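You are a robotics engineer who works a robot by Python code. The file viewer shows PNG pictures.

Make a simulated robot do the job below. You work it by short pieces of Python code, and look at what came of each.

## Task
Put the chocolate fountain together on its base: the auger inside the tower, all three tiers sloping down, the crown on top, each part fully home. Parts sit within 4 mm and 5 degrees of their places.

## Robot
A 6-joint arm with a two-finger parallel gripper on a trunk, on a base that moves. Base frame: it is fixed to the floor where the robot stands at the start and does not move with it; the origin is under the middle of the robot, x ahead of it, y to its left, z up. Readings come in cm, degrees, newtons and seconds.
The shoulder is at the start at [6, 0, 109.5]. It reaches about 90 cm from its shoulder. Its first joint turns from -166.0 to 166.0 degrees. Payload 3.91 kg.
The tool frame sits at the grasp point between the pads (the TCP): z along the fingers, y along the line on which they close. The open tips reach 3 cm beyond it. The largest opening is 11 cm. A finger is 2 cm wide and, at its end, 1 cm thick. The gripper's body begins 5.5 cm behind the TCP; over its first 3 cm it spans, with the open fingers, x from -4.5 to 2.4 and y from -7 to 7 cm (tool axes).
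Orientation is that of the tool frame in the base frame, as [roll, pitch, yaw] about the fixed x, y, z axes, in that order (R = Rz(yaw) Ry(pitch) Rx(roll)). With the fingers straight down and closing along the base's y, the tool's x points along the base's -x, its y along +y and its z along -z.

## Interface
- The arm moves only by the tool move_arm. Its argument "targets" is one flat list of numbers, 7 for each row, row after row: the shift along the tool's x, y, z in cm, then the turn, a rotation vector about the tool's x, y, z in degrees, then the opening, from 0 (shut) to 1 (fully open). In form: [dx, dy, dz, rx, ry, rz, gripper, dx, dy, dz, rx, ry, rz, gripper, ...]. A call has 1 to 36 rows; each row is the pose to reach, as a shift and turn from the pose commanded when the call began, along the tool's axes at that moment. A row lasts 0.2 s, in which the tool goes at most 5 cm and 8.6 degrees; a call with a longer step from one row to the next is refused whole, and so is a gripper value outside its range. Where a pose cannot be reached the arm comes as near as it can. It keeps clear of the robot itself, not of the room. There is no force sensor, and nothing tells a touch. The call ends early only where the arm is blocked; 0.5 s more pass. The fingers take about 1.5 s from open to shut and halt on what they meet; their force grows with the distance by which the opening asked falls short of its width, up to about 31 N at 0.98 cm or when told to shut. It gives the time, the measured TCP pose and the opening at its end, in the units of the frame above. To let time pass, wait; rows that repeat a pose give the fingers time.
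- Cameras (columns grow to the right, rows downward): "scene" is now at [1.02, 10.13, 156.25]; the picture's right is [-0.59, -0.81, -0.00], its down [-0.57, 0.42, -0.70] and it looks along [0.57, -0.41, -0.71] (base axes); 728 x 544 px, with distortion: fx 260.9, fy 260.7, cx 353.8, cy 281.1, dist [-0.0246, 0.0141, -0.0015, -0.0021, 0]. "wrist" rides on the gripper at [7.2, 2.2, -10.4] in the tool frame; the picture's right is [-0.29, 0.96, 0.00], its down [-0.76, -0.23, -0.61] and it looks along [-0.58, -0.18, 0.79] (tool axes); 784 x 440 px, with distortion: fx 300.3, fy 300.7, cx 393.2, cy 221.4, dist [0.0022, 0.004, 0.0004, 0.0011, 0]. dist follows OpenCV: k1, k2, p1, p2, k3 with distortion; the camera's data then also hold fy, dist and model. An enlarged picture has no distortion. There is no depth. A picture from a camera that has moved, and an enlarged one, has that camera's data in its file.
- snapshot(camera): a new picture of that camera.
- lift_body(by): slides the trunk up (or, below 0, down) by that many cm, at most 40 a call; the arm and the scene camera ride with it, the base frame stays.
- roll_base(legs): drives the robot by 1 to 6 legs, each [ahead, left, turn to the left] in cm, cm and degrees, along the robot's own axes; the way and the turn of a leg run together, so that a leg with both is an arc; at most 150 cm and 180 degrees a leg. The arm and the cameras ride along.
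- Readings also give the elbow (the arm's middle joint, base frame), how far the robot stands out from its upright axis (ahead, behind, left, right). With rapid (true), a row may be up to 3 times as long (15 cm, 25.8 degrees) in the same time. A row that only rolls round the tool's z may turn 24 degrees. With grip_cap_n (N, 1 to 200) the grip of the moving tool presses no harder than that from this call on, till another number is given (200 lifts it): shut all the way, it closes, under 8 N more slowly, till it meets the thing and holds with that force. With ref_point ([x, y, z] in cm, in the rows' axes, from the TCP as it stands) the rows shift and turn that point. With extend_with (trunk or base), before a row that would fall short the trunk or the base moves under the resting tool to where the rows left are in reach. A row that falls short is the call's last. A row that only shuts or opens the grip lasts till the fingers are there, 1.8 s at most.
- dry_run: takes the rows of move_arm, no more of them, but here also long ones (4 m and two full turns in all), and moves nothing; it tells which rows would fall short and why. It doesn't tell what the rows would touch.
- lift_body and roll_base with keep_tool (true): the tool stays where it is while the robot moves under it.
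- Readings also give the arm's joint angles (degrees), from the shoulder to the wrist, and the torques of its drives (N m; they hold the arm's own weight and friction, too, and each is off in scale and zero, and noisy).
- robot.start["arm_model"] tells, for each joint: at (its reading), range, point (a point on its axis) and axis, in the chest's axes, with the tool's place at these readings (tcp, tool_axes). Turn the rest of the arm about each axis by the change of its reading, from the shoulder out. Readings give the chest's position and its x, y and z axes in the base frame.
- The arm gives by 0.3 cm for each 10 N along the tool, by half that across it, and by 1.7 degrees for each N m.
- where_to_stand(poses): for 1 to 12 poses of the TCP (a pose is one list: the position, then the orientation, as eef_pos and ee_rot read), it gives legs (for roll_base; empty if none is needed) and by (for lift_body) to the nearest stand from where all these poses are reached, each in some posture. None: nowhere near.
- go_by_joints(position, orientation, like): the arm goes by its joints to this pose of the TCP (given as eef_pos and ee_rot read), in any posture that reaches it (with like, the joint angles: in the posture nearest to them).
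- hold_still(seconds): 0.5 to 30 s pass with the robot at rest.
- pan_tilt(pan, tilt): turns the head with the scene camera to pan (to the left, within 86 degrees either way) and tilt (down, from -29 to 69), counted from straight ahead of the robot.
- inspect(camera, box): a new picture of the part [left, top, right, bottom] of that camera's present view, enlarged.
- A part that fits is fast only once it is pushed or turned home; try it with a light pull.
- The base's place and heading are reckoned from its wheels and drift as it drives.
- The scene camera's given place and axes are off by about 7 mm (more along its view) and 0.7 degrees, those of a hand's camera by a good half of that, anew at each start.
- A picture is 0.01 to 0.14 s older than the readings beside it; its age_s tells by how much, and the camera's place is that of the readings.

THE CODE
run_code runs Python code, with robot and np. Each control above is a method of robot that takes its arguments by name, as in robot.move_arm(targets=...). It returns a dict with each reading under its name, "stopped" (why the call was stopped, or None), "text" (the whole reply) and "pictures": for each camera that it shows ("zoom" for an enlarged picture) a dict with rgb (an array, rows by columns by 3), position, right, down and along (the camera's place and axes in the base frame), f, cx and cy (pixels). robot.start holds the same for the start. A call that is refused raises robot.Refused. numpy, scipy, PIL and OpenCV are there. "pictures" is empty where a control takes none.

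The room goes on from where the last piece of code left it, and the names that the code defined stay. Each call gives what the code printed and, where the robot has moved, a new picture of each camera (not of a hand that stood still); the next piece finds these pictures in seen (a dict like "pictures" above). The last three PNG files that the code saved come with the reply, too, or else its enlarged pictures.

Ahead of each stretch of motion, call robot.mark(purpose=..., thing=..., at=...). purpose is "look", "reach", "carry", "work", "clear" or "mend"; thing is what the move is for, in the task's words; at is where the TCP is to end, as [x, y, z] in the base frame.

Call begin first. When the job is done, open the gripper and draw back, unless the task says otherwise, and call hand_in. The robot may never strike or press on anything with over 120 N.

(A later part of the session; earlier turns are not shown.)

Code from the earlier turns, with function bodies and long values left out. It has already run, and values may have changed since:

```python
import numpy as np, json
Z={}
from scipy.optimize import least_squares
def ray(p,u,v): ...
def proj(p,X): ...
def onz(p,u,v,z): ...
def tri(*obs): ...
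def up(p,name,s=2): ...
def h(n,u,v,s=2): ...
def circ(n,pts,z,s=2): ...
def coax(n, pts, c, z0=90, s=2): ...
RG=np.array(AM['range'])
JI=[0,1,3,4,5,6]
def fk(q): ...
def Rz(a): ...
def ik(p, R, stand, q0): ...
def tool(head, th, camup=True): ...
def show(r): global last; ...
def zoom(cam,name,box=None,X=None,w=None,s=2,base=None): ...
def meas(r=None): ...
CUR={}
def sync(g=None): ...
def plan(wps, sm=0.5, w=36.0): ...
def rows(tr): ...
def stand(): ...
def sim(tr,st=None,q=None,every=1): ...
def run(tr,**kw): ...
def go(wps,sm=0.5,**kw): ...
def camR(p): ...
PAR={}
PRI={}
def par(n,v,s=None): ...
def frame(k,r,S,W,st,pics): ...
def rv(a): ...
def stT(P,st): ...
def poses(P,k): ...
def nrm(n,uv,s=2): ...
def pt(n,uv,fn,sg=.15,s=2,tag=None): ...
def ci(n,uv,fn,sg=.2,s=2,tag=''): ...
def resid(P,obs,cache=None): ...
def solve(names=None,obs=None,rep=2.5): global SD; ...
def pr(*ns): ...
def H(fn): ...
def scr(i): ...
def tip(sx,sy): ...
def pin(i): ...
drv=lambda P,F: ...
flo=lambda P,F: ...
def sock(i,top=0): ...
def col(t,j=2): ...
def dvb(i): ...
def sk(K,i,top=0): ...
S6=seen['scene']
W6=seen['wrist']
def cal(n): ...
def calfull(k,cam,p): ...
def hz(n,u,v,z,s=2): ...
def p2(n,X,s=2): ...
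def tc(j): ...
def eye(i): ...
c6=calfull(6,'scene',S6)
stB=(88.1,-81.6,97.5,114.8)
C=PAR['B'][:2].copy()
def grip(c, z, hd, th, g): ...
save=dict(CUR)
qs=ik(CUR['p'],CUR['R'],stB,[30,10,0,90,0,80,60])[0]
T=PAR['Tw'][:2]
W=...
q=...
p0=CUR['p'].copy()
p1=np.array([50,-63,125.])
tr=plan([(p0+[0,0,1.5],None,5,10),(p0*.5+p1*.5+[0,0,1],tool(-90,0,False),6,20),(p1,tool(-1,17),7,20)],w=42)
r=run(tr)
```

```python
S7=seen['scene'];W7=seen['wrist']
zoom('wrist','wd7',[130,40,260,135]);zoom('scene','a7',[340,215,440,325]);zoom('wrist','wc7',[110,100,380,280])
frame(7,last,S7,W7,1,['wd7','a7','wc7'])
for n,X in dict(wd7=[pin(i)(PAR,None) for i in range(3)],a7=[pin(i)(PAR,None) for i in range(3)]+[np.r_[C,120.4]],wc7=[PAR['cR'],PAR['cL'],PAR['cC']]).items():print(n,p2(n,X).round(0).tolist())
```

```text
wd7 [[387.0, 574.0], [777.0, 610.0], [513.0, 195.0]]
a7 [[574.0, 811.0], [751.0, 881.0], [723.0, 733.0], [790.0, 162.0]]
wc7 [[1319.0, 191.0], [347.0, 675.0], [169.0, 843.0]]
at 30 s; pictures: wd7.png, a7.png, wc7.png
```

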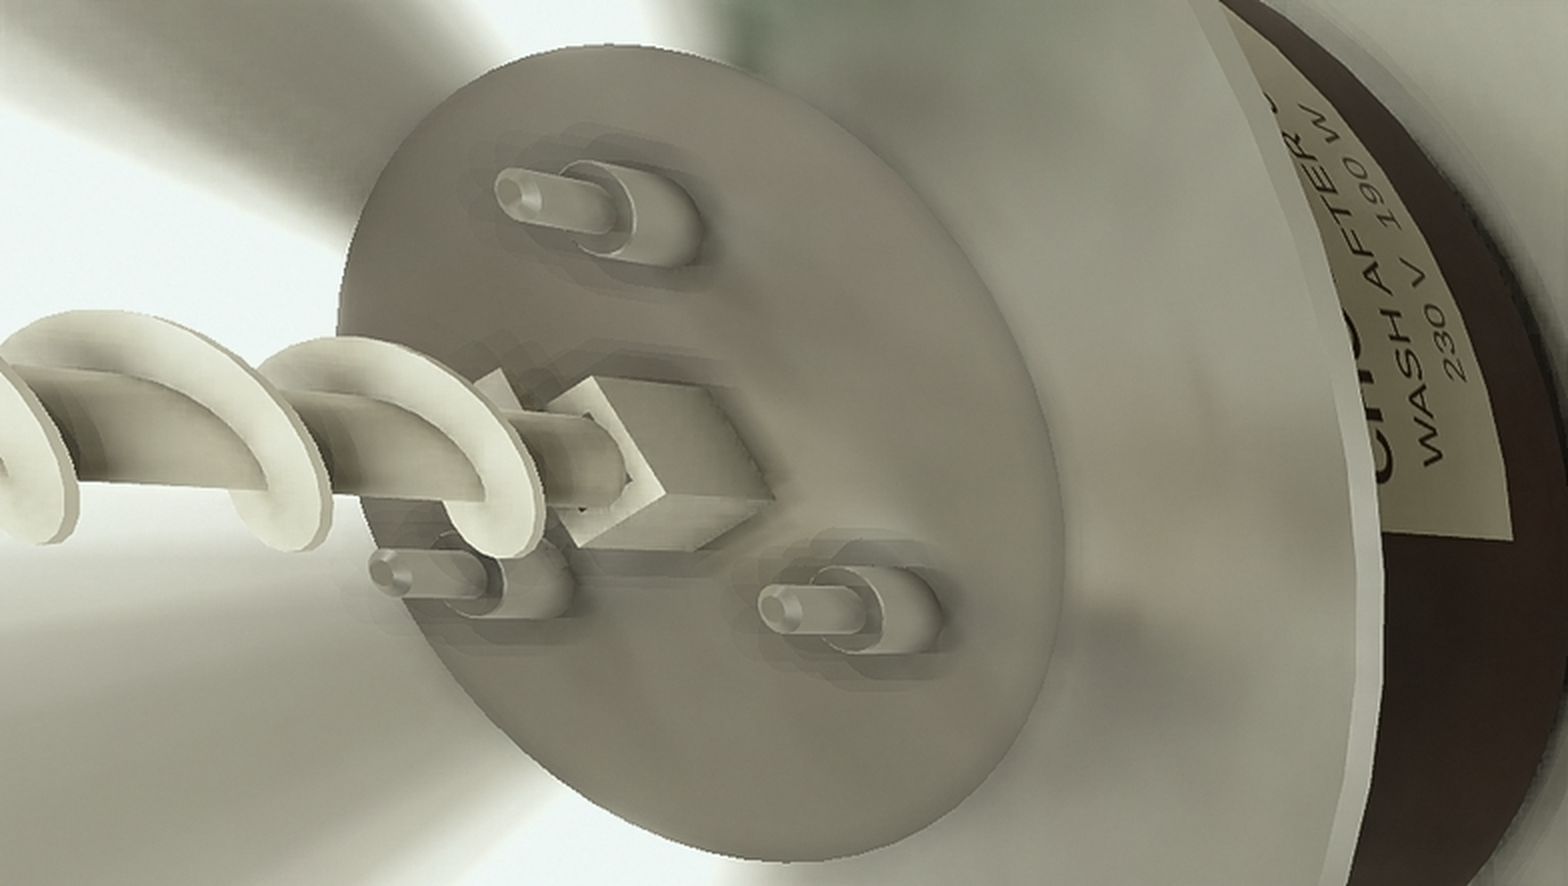

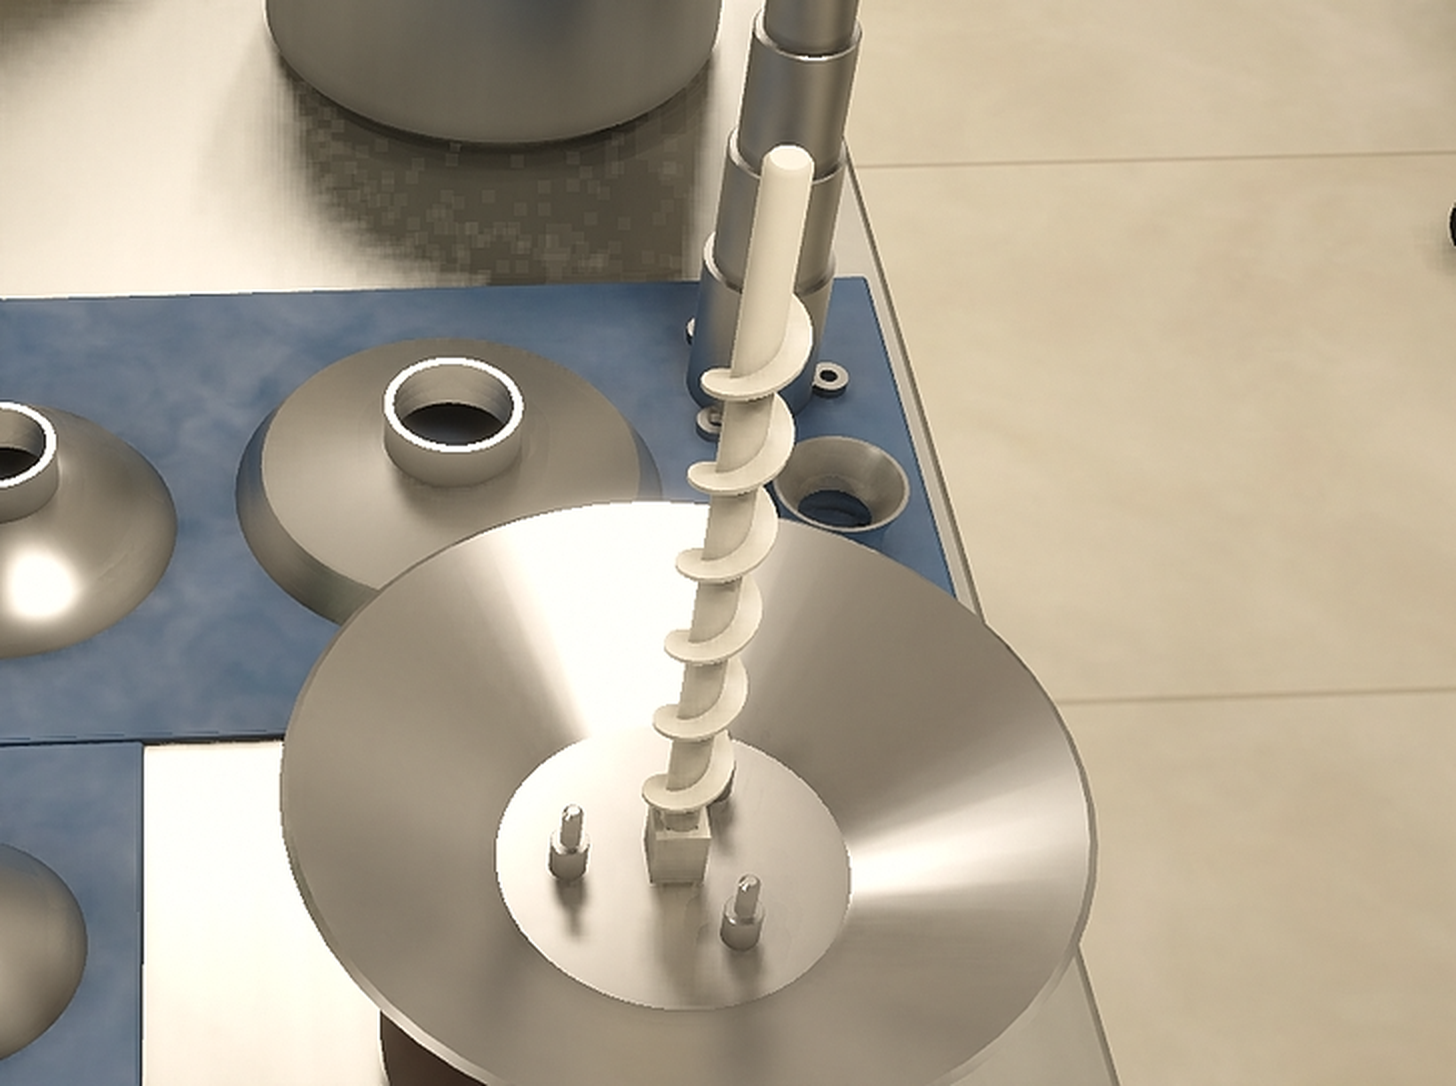

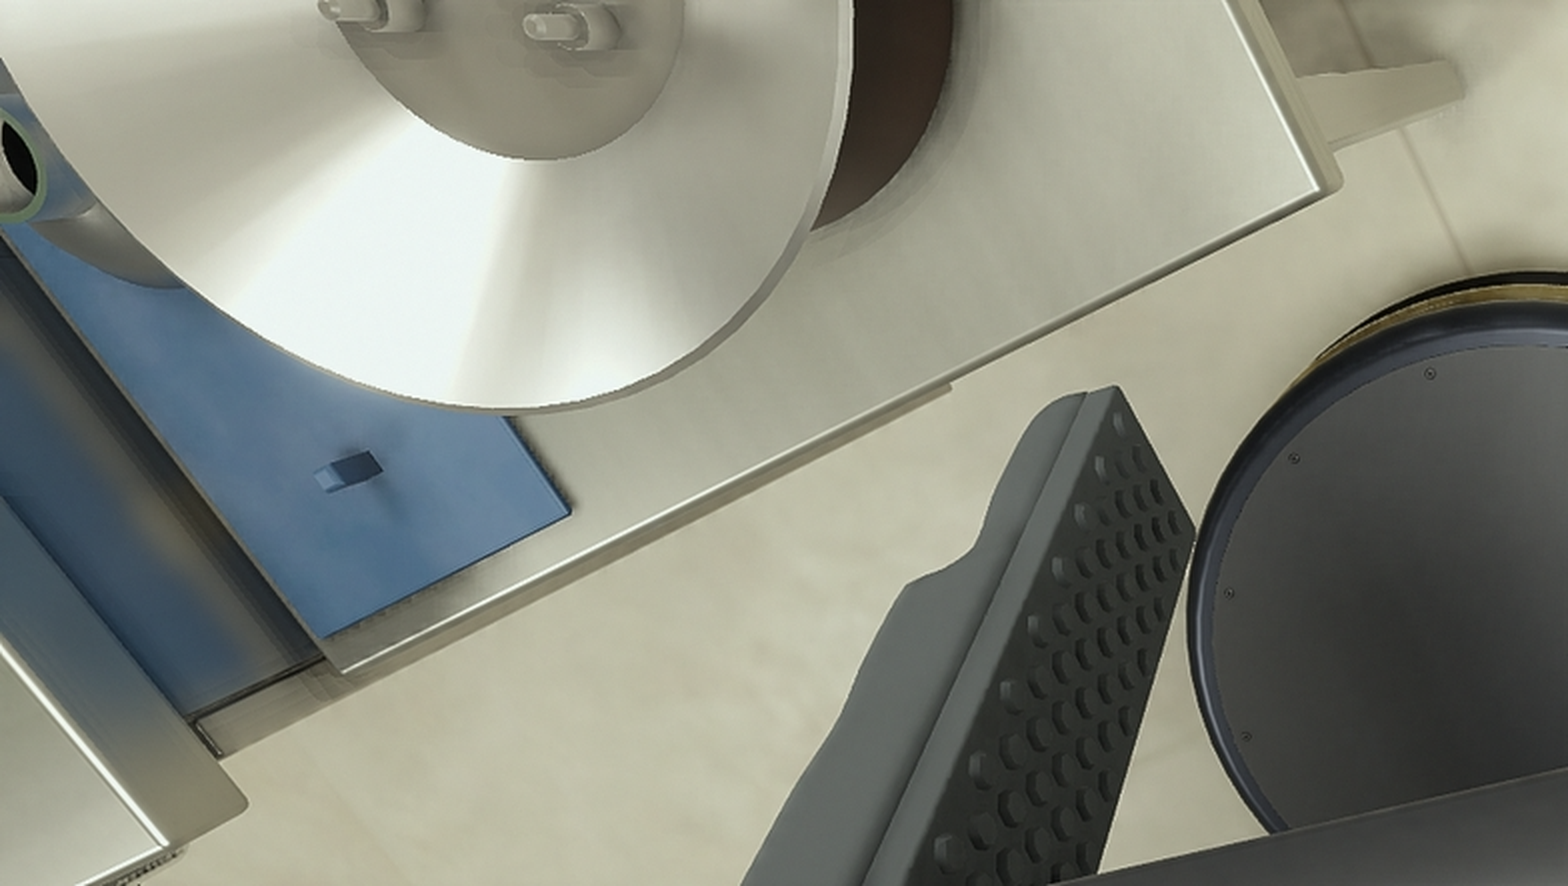

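```python
for i,uv in enumerate([(383,572),(772,609),(509,192)]): pt('wd7',uv,pin(i),.15,tag='pin%d'%i)
ci('wd7',[(615,44),(790,862),(1066,540)],flo,.3,tag='floor')
pt('wc7',(1317,192),'cR',.3);pt('wc7',(344,673),'cL',.3);pt('wc7',(166,846),'cC',.3)
pt('a7',(573,810),pin(0),.2);pt('a7',(749,880),pin(1),.2);pt('a7',(829,376),eye(2),.2)
ci('a7',[(384,405),(454,357),(524,404),(452,451)],col('Tl'),.3)
solve();pr('Cw','Cs','B','Tw')
r=robot.roll_base(legs=[[0,-36.45,48.75]]);show(r)
x,y,hd=r['robot x, y, heading']
print('arc would end at',52.87-42.8*np.cos(np.radians(48.75)),-43-42.8*np.sin(np.radians(48.75)))
if abs(x-24.6)<2.5 and abs(y+75.2)<2.5 and not r['stopped']:
    # second half of the arc, then straight along the table, aimed from the present reading
    def arc(x,y,hd,a,l,t):
        n=200
        for k in range(n):
            hh=np.radians(hd+t*(k+.5)/n);x+=(a*np.cos(hh)-l*np.sin(hh))/n;y+=(a*np.sin(hh)+l*np.cos(hh))/n
        return x,y,hd+t
    t=97.5-hd
    s=least_squares(lambda v:np.array(arc(x,y,hd,v[0],v[1],t)[:2])-[58.4,-85.6],[0,-36]).x;print(s,t)
    r=robot.roll_base(legs=[[float(s[0]),float(s[1]),float(t)],[0,-30,0]]);show(r)
```

```text
it 1 rms 0.37
Cw [-0.28  0.35 -0.08  0.02 -0.08  0.39] +- [0.04 0.01 0.11 0.05 0.05 0.04]
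Cs [-0.74  0.1   0.95 -0.06  0.7  -0.27] +- [0.09 0.1  0.14 0.06 0.07 0.07]
B [ 66.27 -32.91  97.71   3.59  91.2   93.41  94.18   5.98] +- [0.04 0.03 0.09 0.01 0.12 0.12 0.11 0.01]
Tw [102.56 -37.5   33.38   3.59] +- [0.17 0.09 0.76 0.01]
{'stopped': None, 'time_s': 33.1, 'eef_pos': [65.68, -56.27, 125.02], 'ee_rot': [180.0, -17.3, 49.4], 'finger_gap': 6.93, 'joint angles': [35.8, 6.7, 0.0, 89.7, 10.6, 69.6, 142.5], 'joint torques': [-0.58, -9.08, -0.3, -7.6, 0.17, -0.45, 0.02], 'robot x, y, heading': [24.59, -74.2, 50.6], 'chest position': [24.57, -74.13, 114.75]}
arc would end at 24.64999911371705 -75.17874376010023
[ -1.72 -36.66] 46.9
{'stopped': None, 'time_s': 37.4, 'eef_pos': [103.36, -39.64, 125.04], 'ee_rot': [-180.0, -17.4, 96.9], 'finger_gap': 6.93, 'joint angles': [35.8, 6.6, 0.0, 89.7, 10.6, 69.6, 142.5], 'joint torques': [-0.05, -8.27, -0.5, -7.97, 0.1, -0.41, 0.04], 'robot x, y, heading': [88.71, -82.32, 97.7], 'chest position': [88.89, -81.92, 114.79]}
at 37 s; pictures: scene, wrist
```

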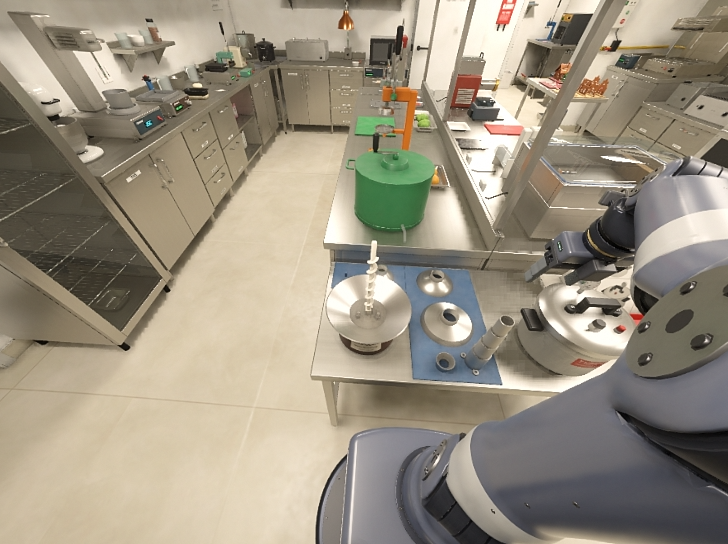

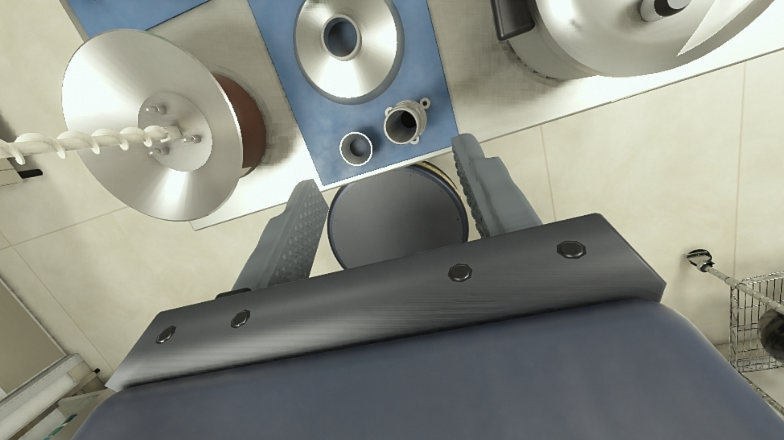

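```python
S8=seen['scene'];W8=seen['wrist']
zoom('wrist','wt8',[325,90,465,175]);zoom('wrist','wd8',[115,85,245,175]);zoom('scene','t8',[425,305,525,385])
frame(8,last,S8,W8,2,['wt8','wd8','t8'])
for n,X in dict(wd8=[pin(i)(PAR,None) for i in range(3)],wt8=[eye(i)(PAR,None) for i in range(3)]).items():print(n,p2(n,X).round(0).tolist())
```

```text
wd8 [[399.0, 243.0], [434.0, 663.0], [765.0, 542.0]]
wt8 [[1056.0, 161.0], [695.0, 251.0], [940.0, 529.0]]
at 37 s; pictures: wt8.png, wd8.png, t8.png
```

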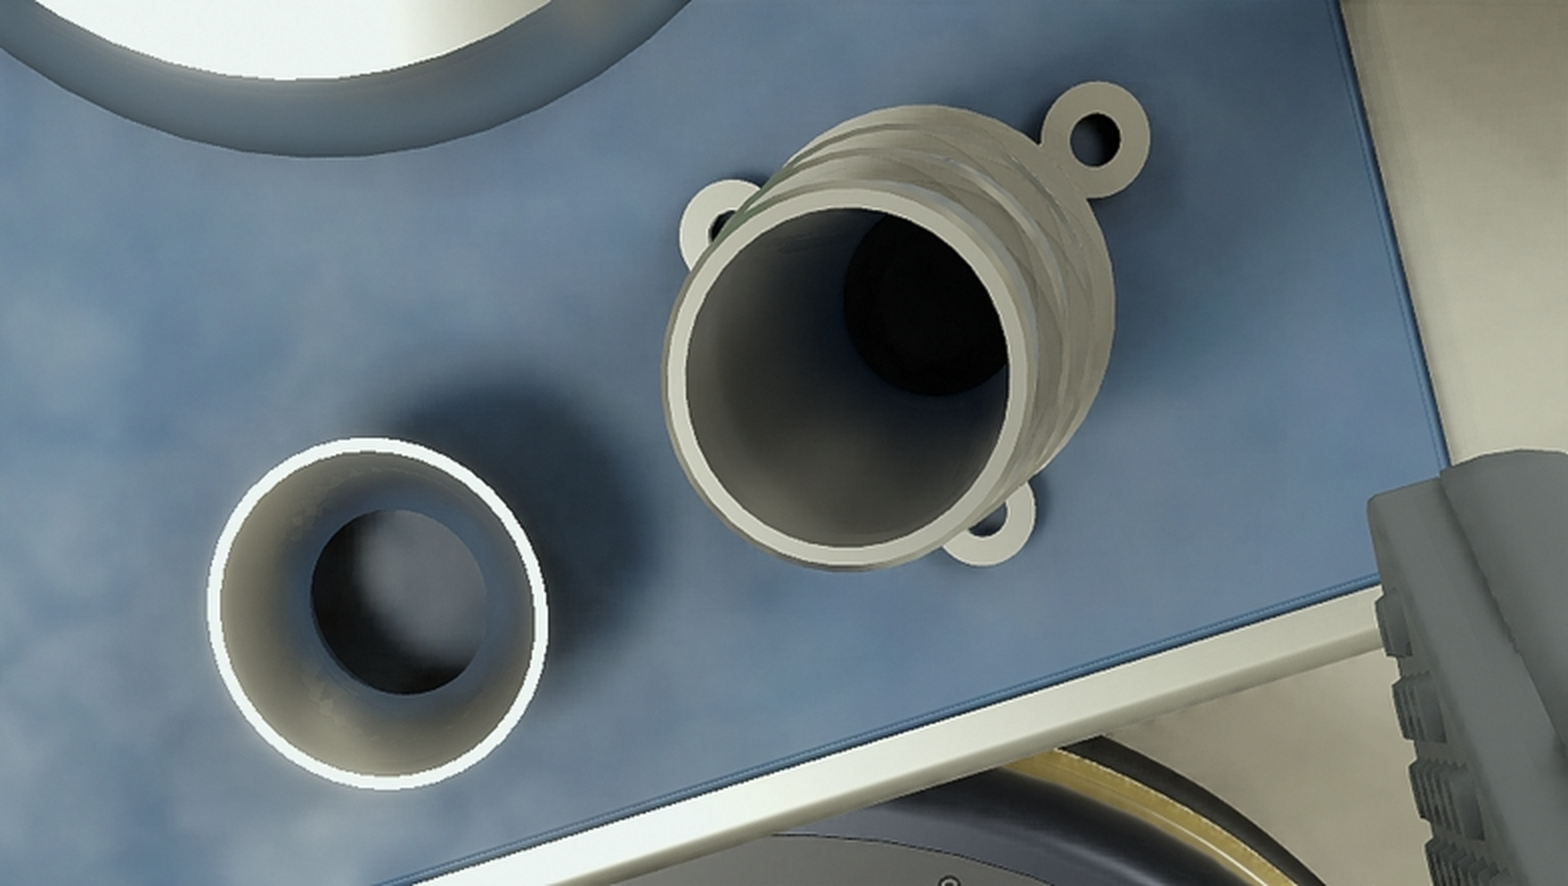

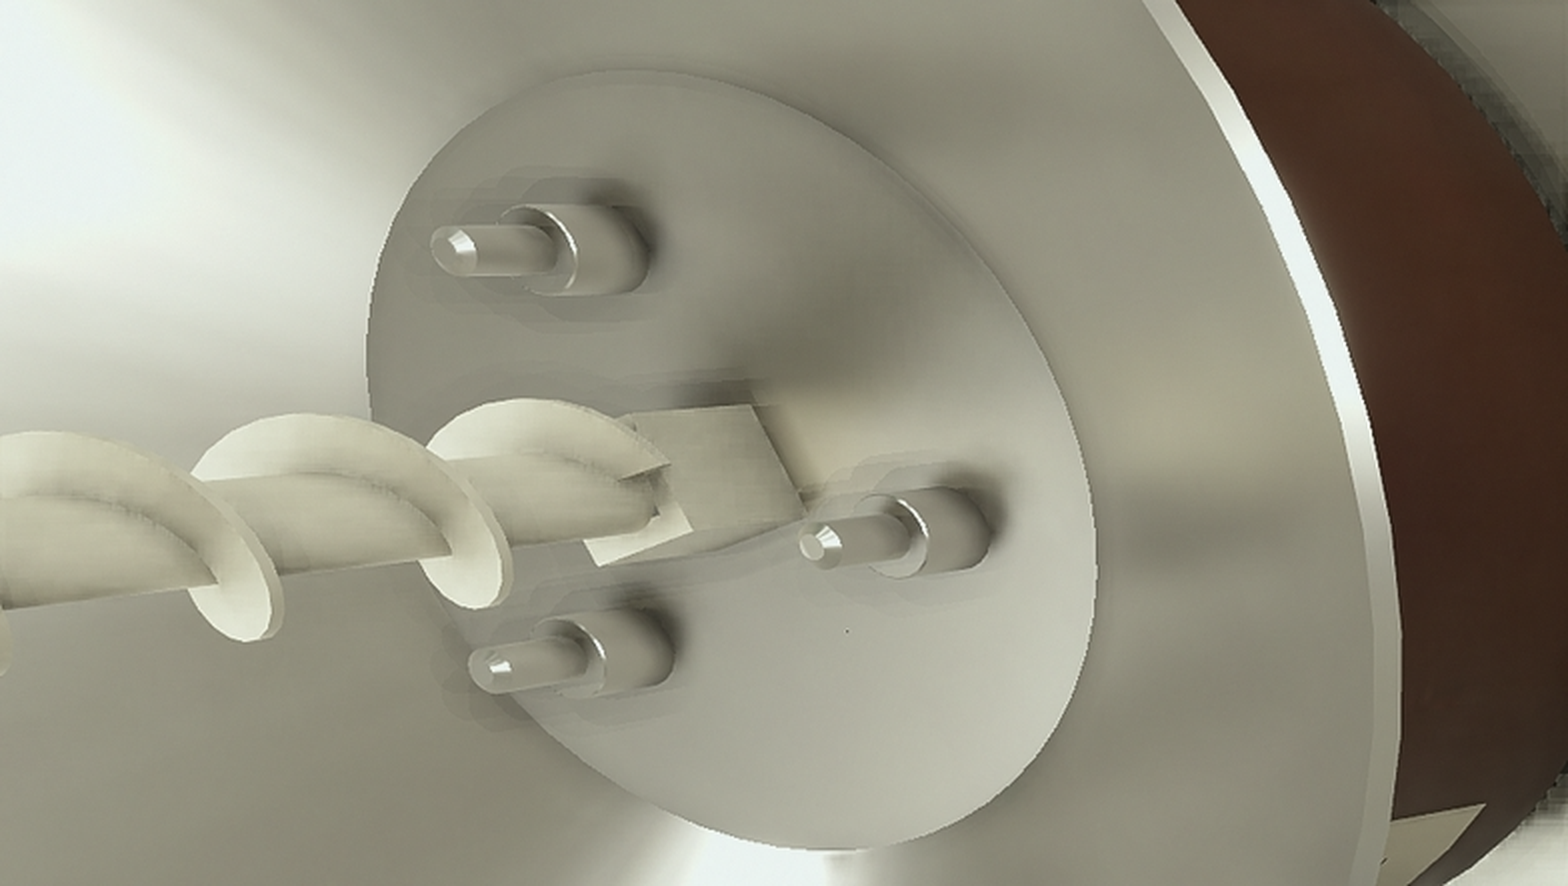

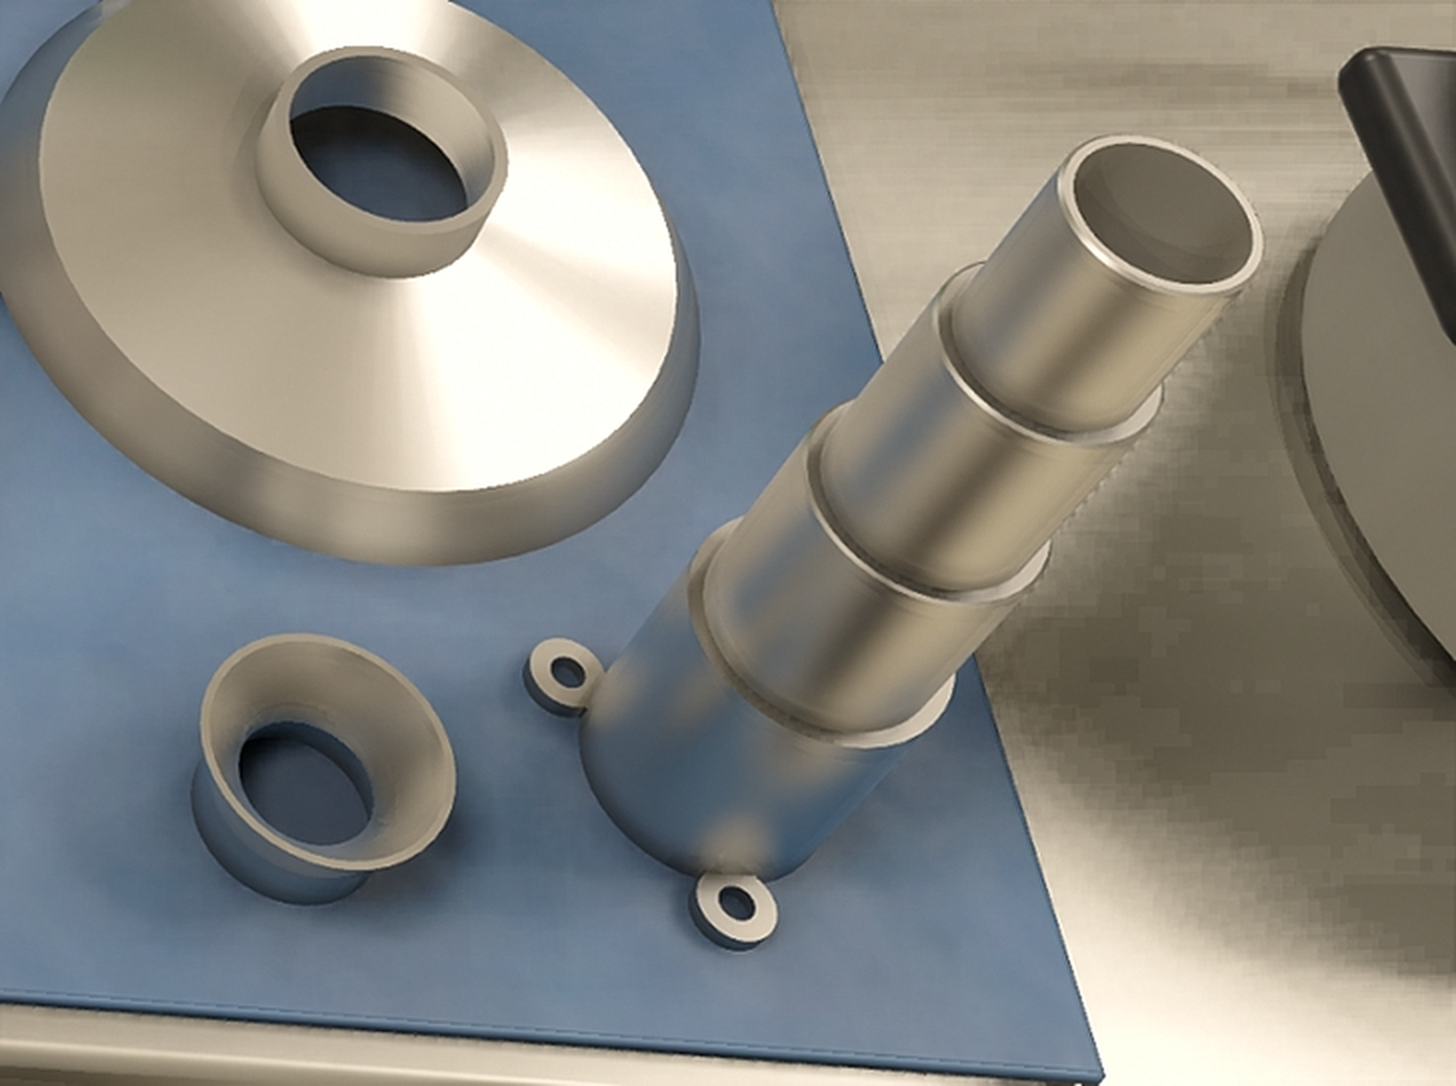

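```python
zoom('scene','d8',[345,296,389,329]);zoom('scene','c8',[428,346,488,384]);zoom('scene','m8',[360,235,490,350])
frame(8,last,S8,W8,2,['d8','c8','m8'])
print(p2('d8',[pin(i)(PAR,None) for i in range(3)]))
```

```text
[[ 747.6    94.57]
 [ 414.77  492.47]
 [1032.98  538.06]]
at 37 s; pictures: d8.png, c8.png, m8.png
```

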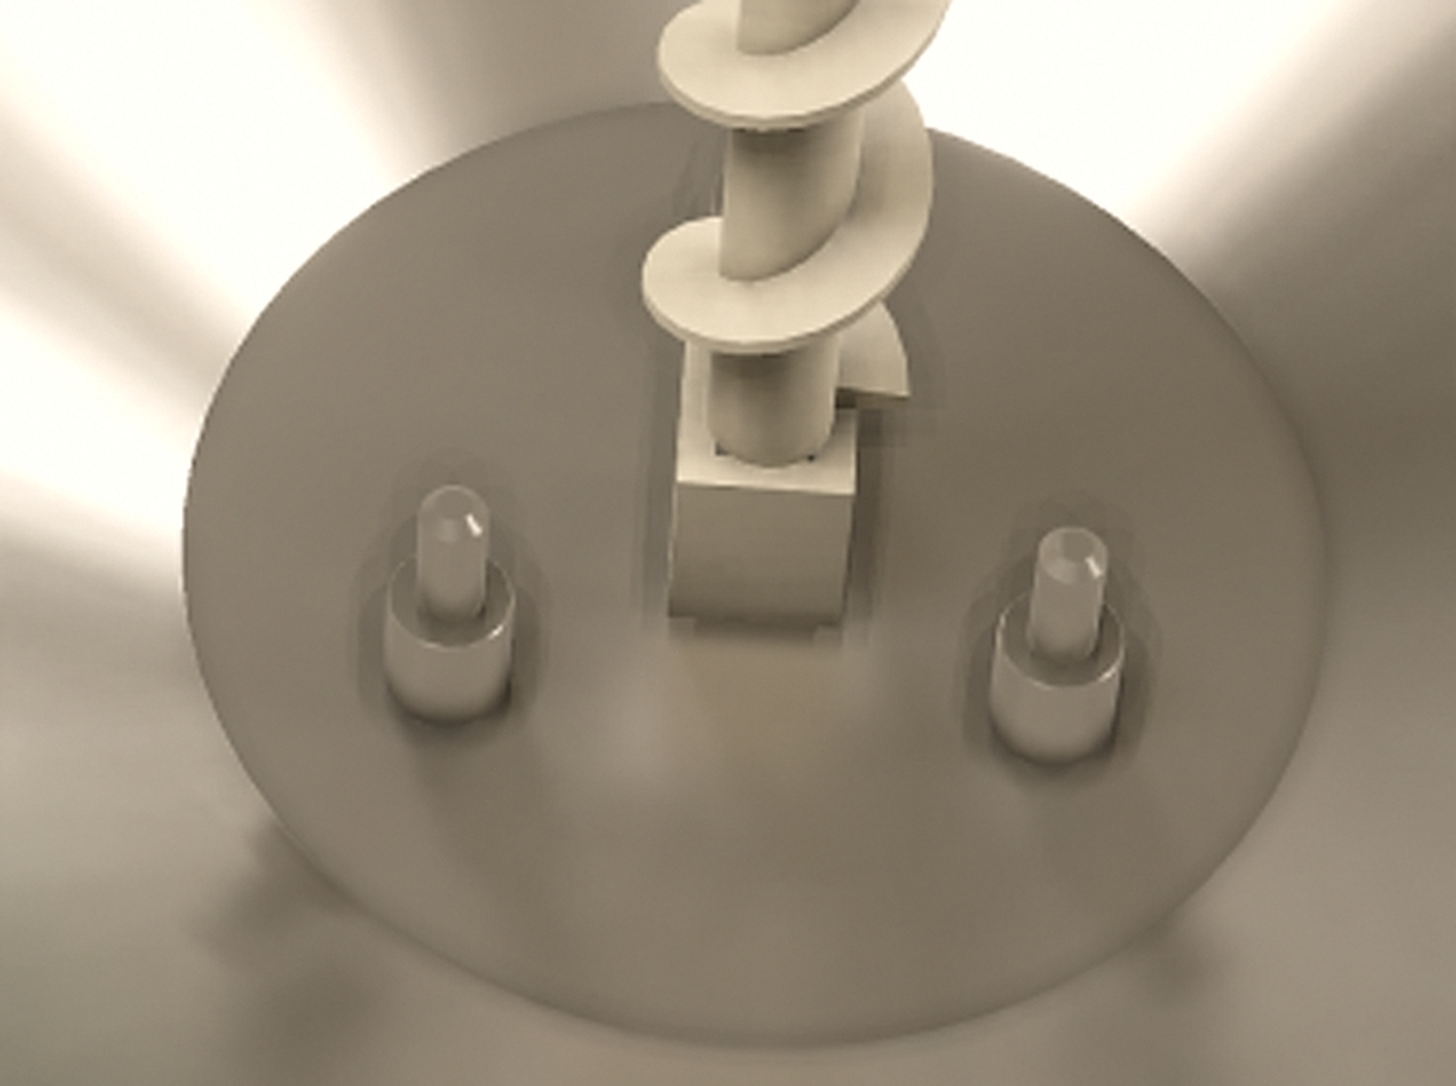

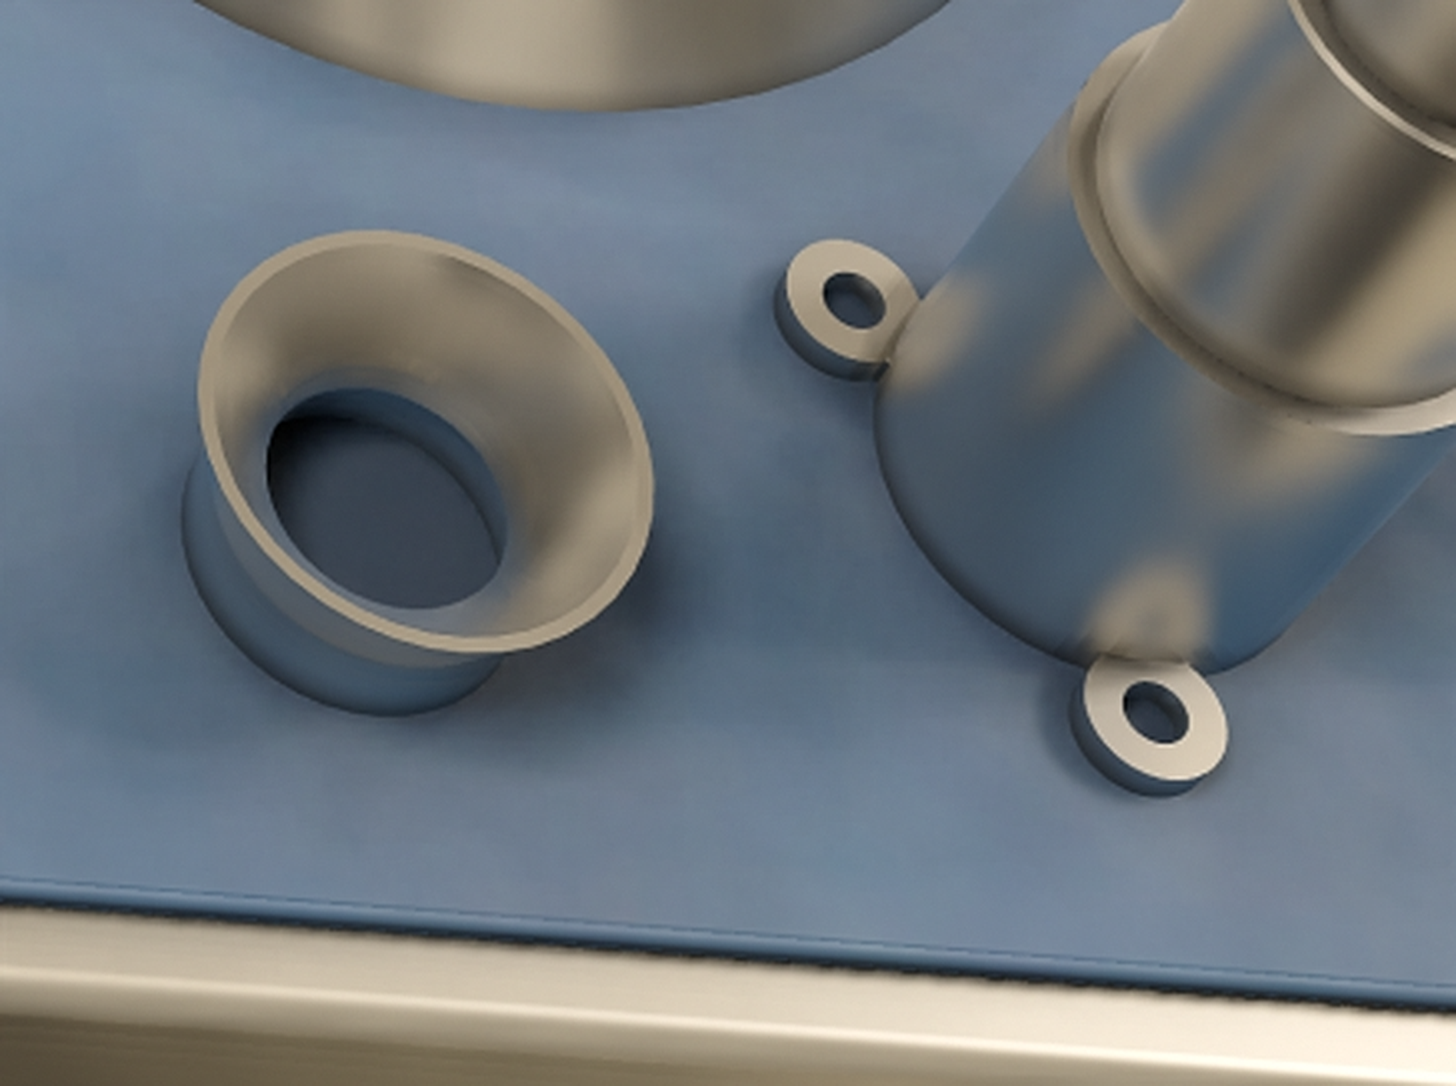

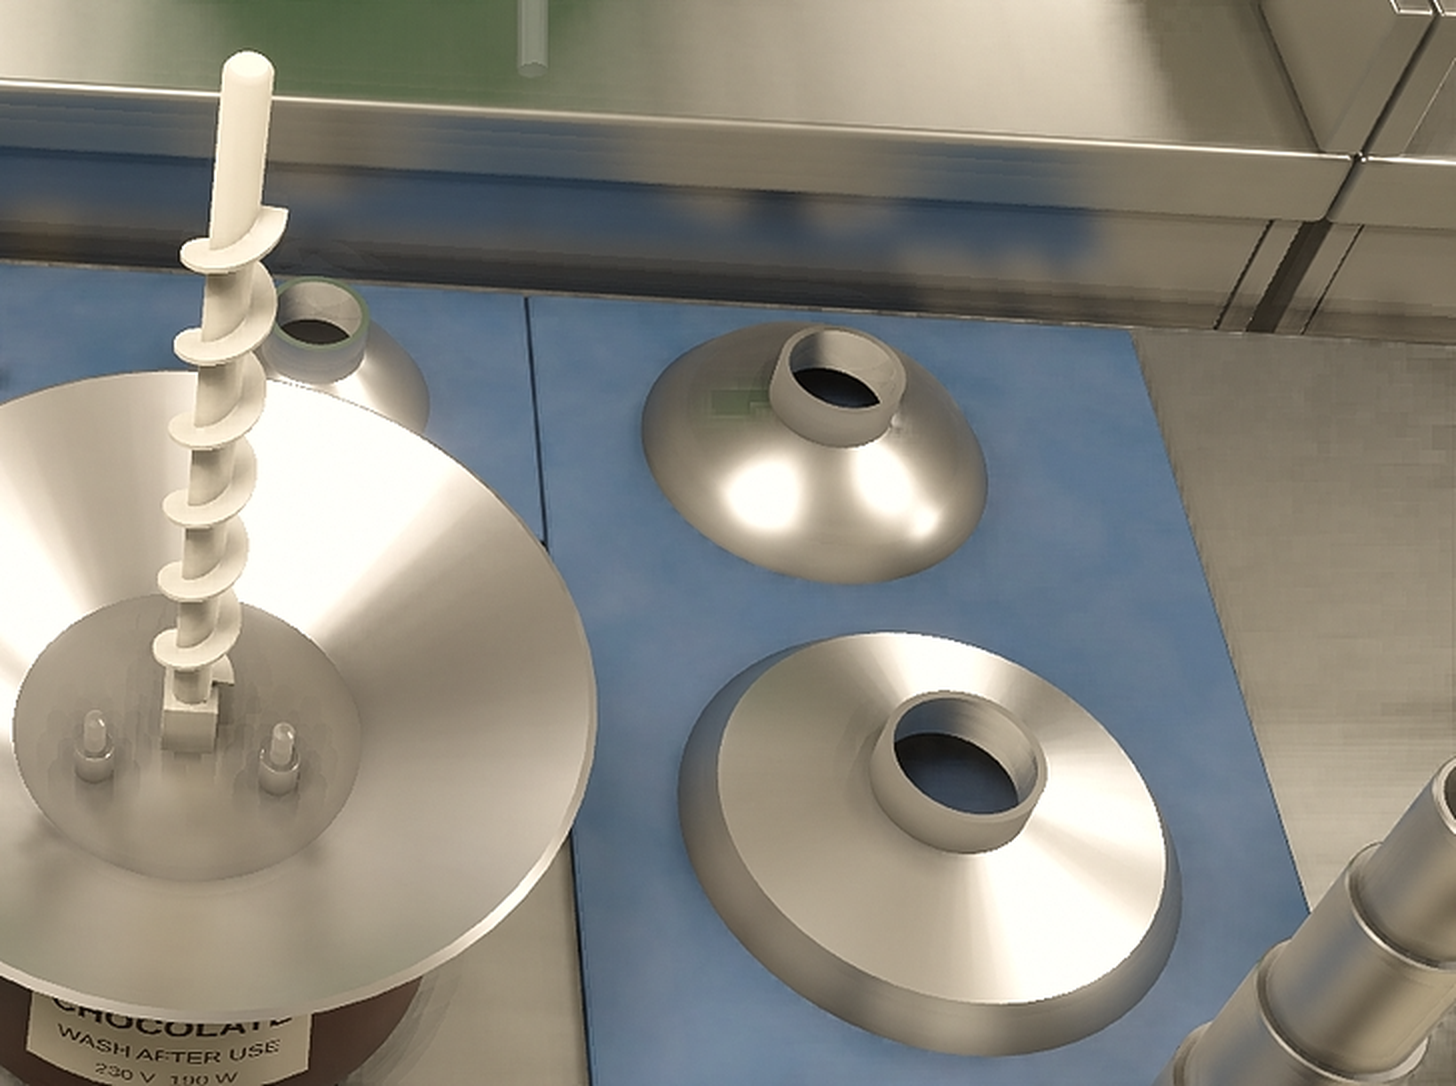

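```python
PRI['st1']=(np.zeros(3),np.array([2,2,1.5]));PRI['st2']=(np.zeros(3),np.array([1e-3]*3))
for i,uv in enumerate([(444,248),(483,669),(812,547)]): pt('wd8',uv,pin(i),.15,tag='pin%d'%i)
ci('wd8',[(366,350),(640,69),(1097,570),(830,850)],flo,.3,tag='floor')
pt('d8',(455,505),pin(1),.2,tag='pin1');pt('d8',(1073,545),pin(2),.2,tag='pin2');ci('d8',[(183,545),(1331,590),(780,1049)],flo,.3,tag='floor')
pt('wt8',(1095,139),eye(0),.1,tag='e0');pt('wt8',(733,236),eye(1),.25,tag='e1');pt('wt8',(982,510),eye(2),.2,tag='e2')
pt('c8',(854,300),eye(1),.1,tag='e1');pt('c8',(1156,713),eye(2),.1,tag='e2')
par('Tb',[1.6])
tin=lambda P,F:(np.array([P['Tw'][0],P['Tw'][1],P['zm'][0]+P['Tz'][3]]),P['Tb'][0])
ci('wt8',[(685,385),(848,208),(1009,375),(846,548)],tin,.15,tag='bore');ci('wt8',[(662,385),(845,572)],tc(3),.3,tag='tt')
ci('t8',[(1074,187),(1130,147),(1251,236),(1193,282)],tin,.2,tag='bore');ci('t8',[(1057,187),(1265,240)],tc(3),.3,tag='tt')
ci('c8',[(873,420),(930,575),(1030,648)],tc(-1),.3,tag='tb')
ci('t8',[(1095,446),(980,398),(1163,397)],tc(2),.3,tag='t3');ci('t8',[(970,603),(850,552),(1049,555)],tc(1),.3,tag='t2');ci('t8',[(870,749),(750,708),(954,690)],tc(0),.3,tag='t1')
par('Cr',[92.6,-40.8,3.5,2.92,2.7,2.2,1.6,1.6])
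crt=lambda P,F:(np.array([P['Cr'][0],P['Cr'][1],P['zm'][0]+P['Cr'][2]]),P['Cr'][3])
cri=lambda P,F:(np.array([P['Cr'][0],P['Cr'][1],P['zm'][0]+P['Cr'][2]]),P['Cr'][4])
crb=lambda P,F:(np.array([P['Cr'][0],P['Cr'][1],P['zm'][0]]),P['Cr'][5])
crn=lambda P,F:(np.array([P['Cr'][0],P['Cr'][1],P['zm'][0]+P['Cr'][6]]),P['Cr'][7])
ci('wt8',[(207,605),(365,437),(549,620),(390,790)],crt,tag='crt');ci('wt8',[(221,605),(366,452),(535,620),(389,775)],cri,tag='cri');ci('wt8',[(311,598),(395,510),(487,600),(405,694)],crn,.3,tag='crn')
ci('c8',[(198,385),(380,229),(654,495),(478,653)],crt,tag='crt');ci('c8',[(181,520),(250,660),(390,716),(470,694)],crb,tag='crb');ci('c8',[(266,465),(360,389),(508,525),(420,608)],crn,.3,tag='crn')
ci('b1',[(816,133),(910,71),(1025,150)],crt,tag='crt')
ci('t8',[(275,120),(365,46),(508,160),(418,234)],col('Tl'),.3,tag='Tl');ci('t8',[(290,117),(368,56),(494,160),(415,222)],col('Tl',3),.3,tag='Tli');ci('t8',[(701,325),(430,566)],col('Tl',4),.3,tag='Tlr')
ci('m8',[(778,360),(830,324),(907,375),(853,411)],col('Tm'),.3,tag='Tm');ci('m8',[(641,428),(860,583),(988,478)],col('Tm',4),.3,tag='Tmr')
ci('m8',[(322,276),(370,317),(322,352)],col('Ts'),.3,tag='Ts')
par('At',[66.5,-33,120.4]);pt('m8',(249,68),'At',.4);pt('a7',(790,158),'At',.2)
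solve();pr('Cw','Cs','st1','B','At','Tw','Tz','Tr','Tb','Cr','Tl','Tm','Ts','zm','zc')
```

```text
it 3 rms 0.4
Cw [-0.27  0.36 -0.08 -0.   -0.11  0.41] +- [0.03 0.01 0.11 0.04 0.05 0.04]
Cs [-0.75  0.13  0.86 -0.05  0.73 -0.24] +- [0.08 0.09 0.13 0.05 0.06 0.06]
st1 [ 0.58 -0.12  0.56] +- [0.08 0.08 0.08]
B [ 66.85 -33.06  98.22   3.59  91.18  93.39  94.16   5.99] +- [0.07 0.07 0.11 0.01 0.11 0.12 0.11 0.01]
At [ 66.89 -33.1  120.48] +- [0.1  0.09 0.13]
Tw [103.16 -37.3   34.28   3.59] +- [0.05 0.05 0.23 0.01]
Tz [ 7.48 13.45 19.44 24.4   0.58] +- [0.08 0.09 0.08 0.06 0.05]
Tr [2.92 2.51 2.16 1.83] +- [0.03 0.04 0.04 0.02]
Tb [1.59] +- [0.01]
Cr [ 93.26 -40.67   3.57   2.91   2.67   2.24   1.73   1.55] +- [0.05 0.06 0.07 0.02 0.02 0.03 0.11 0.02]
Tl [ 94.75 -23.96   2.99   2.57   9.5 ] +- [0.06 0.06 0.02 0.02 0.04]
Tm [90.3  -4.84  2.63  2.25  7.46] +- [0.08 0.07 0.02 0.02 0.02]
Ts [68.08 -6.56  2.26  1.9   5.47] +- [0.08 0.08 0.02 0.04 0.02]
zm [80.53] +- [0.12]
zc [5.19] +- [0.03]
at 37 s; pictures: none, as the robot has not moved
```

```python
C=PAR['B'][:2].copy();T=PAR['Tw'][:2].copy()
# height of the pins' shoulders
par('sh',[92.55,.65])
def shc(i): return lambda P,F:(np.r_[pin(i)(P,F)[:2],P['sh'][0]],P['sh'][1])
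ci('d1',[(331,450),(459,450),(396,492)],shc(0),tag='sh');ci('d1',[(901,672),(1032,675),(966,718)],shc(1),tag='sh');ci('ws4',[(326,340),(400,259),(405,431)],shc(1),tag='sh')
solve(['sh']);pr('sh')
sync(7.)
zt=PAR['zm'][0]+PAR['Tz'][3];H1=92;TH=18
pg,Rg=grip(T,zt-1.85,H1,TH,1.0)
pa=pg+[0,0,7]
tr=plan([(pa,Rg,6.5,16),(pg-[0,0,.15],Rg,6.5,9)])
sim(tr,every=4)
sv=dict(CUR);CUR['p'],CUR['R']=pg,Rg
H2=H1+63.9
def tw(c,zb,hd): return grip(c,zb+22.55,hd,TH,1.0)
u=(T-C)/np.linalg.norm(T-C)
trc=plan([(*tw(T,85,H1),0,8),(*tw(T-u*3,101,H1+15),0,20),(*tw(C+u*15,120,H1+45),0,20),(*tw(C+u*5,122.8,H1+61),0,15),(*tw(C,122.5,H2),0,8),(*tw(C,116.5,H2),0,6)])
sim(trc,q=[0,20,0,100,10,45,145],every=3)
CUR.update(sv)
r=run(tr)
```

```text
it 2 rms 0.39
sh [92.6   0.63] +- [0.05 0.01]
0 [103.4 -39.5 124.4] [ 35.   7.  91.  11.  68. 143.] dq 1.0 el [ 89. -75. 151.] wr [104. -46. 144.]  
4 [103.2 -38.  113.3] [ 34.  15. 102.  12.  48. 145.] dq 6.0 el [ 91. -70. 151.] wr [104. -44. 133.]  
8 [103.2 -37.6 105.4] [ 33.  24. 107.  15.  34. 141.] dq 3.0 el [ 93. -65. 149.] wr [103. -44. 125.]  
10 [103.2 -37.6 103.9] [ 33.  26. 108.  16.  31. 140.] dq 1.0 el [ 94. -64. 149.] wr [103. -44. 123.]  
0 [103.2 -37.6 104.2] [ 33.  26. 107.  16.  32. 140.] dq 33.0 el [ 94. -64. 149.] wr [103. -44. 124.]  
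3 [103.2 -37.6 106.5] [ 33.  23. 106.  14.  36. 142.] dq 2.0 el [ 93. -66. 150.] wr [103. -44. 126.]  
6 [102.6 -37.5 111.7] [ 33.  17. 103.  13.  45. 142.] dq 5.0 el [ 91. -69. 150.] wr [103. -44. 131.]  
9 [100.1 -37.2 123.1] [ 31.   9.  90.  12.  67. 138.] dq 7.0 el [ 89. -73. 151.] wr [102. -43. 143.]  
12 [ 92.9 -36.3 132.2] [ 21.   7.  78.  12.  82. 138.] dq 5.0 el [ 88. -75. 151.] wr [ 96. -42. 152.]  
15 [ 85.  -35.4 140.4] [ 10.  10.  60.  12.  97. 139.] dq 6.0 el [ 88. -73. 151.] wr [ 89. -40. 160.]  
18 [ 76.6 -34.3 145. ] [ -2.  17.  43.  14. 107. 139.] dq 5.0 el [ 87. -68. 150.] wr [ 82. -38. 165.]  
21 [ 69.9 -33.5 146.2] [-10.  24.  32.  14. 111. 140.] dq 2.0 el [ 84. -64. 149.] wr [ 76. -36. 166.]  
24 [ 67.1 -33.2 144.6] [-13.  25.  33.  13. 108. 140.] dq 3.0 el [ 84. -64. 149.] wr [ 73. -36. 164.]  
27 [ 67.1 -33.2 141. ] [-13.  22.  44.  13. 101. 139.] dq 3.0 el [ 84. -66. 150.] wr [ 73. -36. 161.]  
29 [ 67.1 -33.2 140. ] [-13.  22.  46.  13.  99. 138.] dq 1.0 el [ 84. -66. 150.] wr [ 73. -36. 159.]  
{'stopped': None, 'time_s': 39.8, 'eef_pos': [103.19, -37.62, 103.82], 'ee_rot': [179.9, -17.9, 92.1], 'finger_gap': 6.6, 'joint angles': [33.3, 26.2, 0.0, 107.6, 15.7, 31.2, 139.8], 'joint torques': [-0.96, -13.47, -0.54, -5.01, 0.13, -0.37, 0.05], 'robot x, y, heading': [88.71, -82.32, 97.7], 'chest position': [88.93, -81.87, 114.79]}
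off [ 0.02 -0.01 -0.06] [-0.1  -0.1   0.07]
at 40 s; pictures: scene, wrist
```

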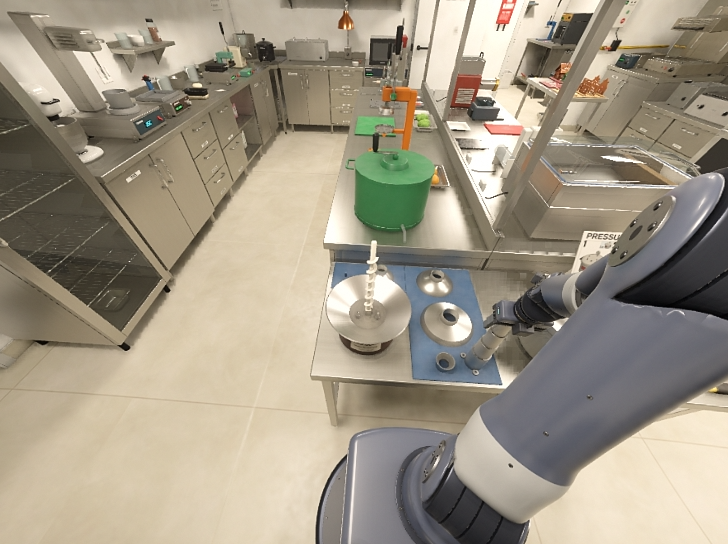

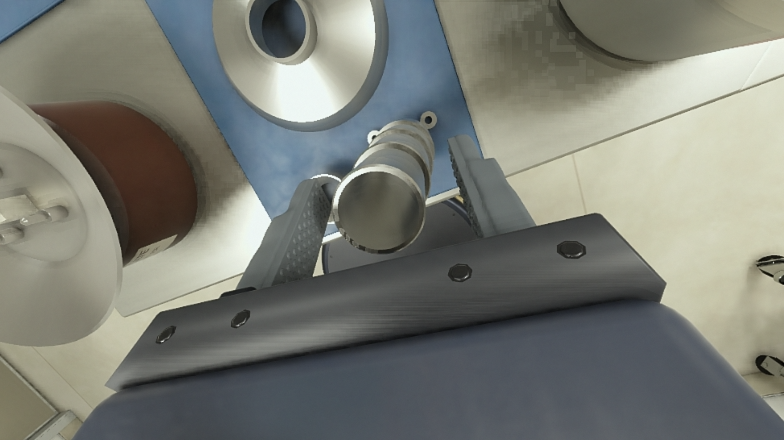

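```python
S9=seen['scene'];W9=seen['wrist']
zoom('wrist','wt9',[290,100,490,265]);zoom('wrist','we9',[350,100,450,156]);zoom('scene','t9',[445,285,565,385])
frame(9,last,S9,W9,2,['wt9','we9','t9'])
```

```text
at 40 s; pictures: wt9.png, we9.png, t9.png
```

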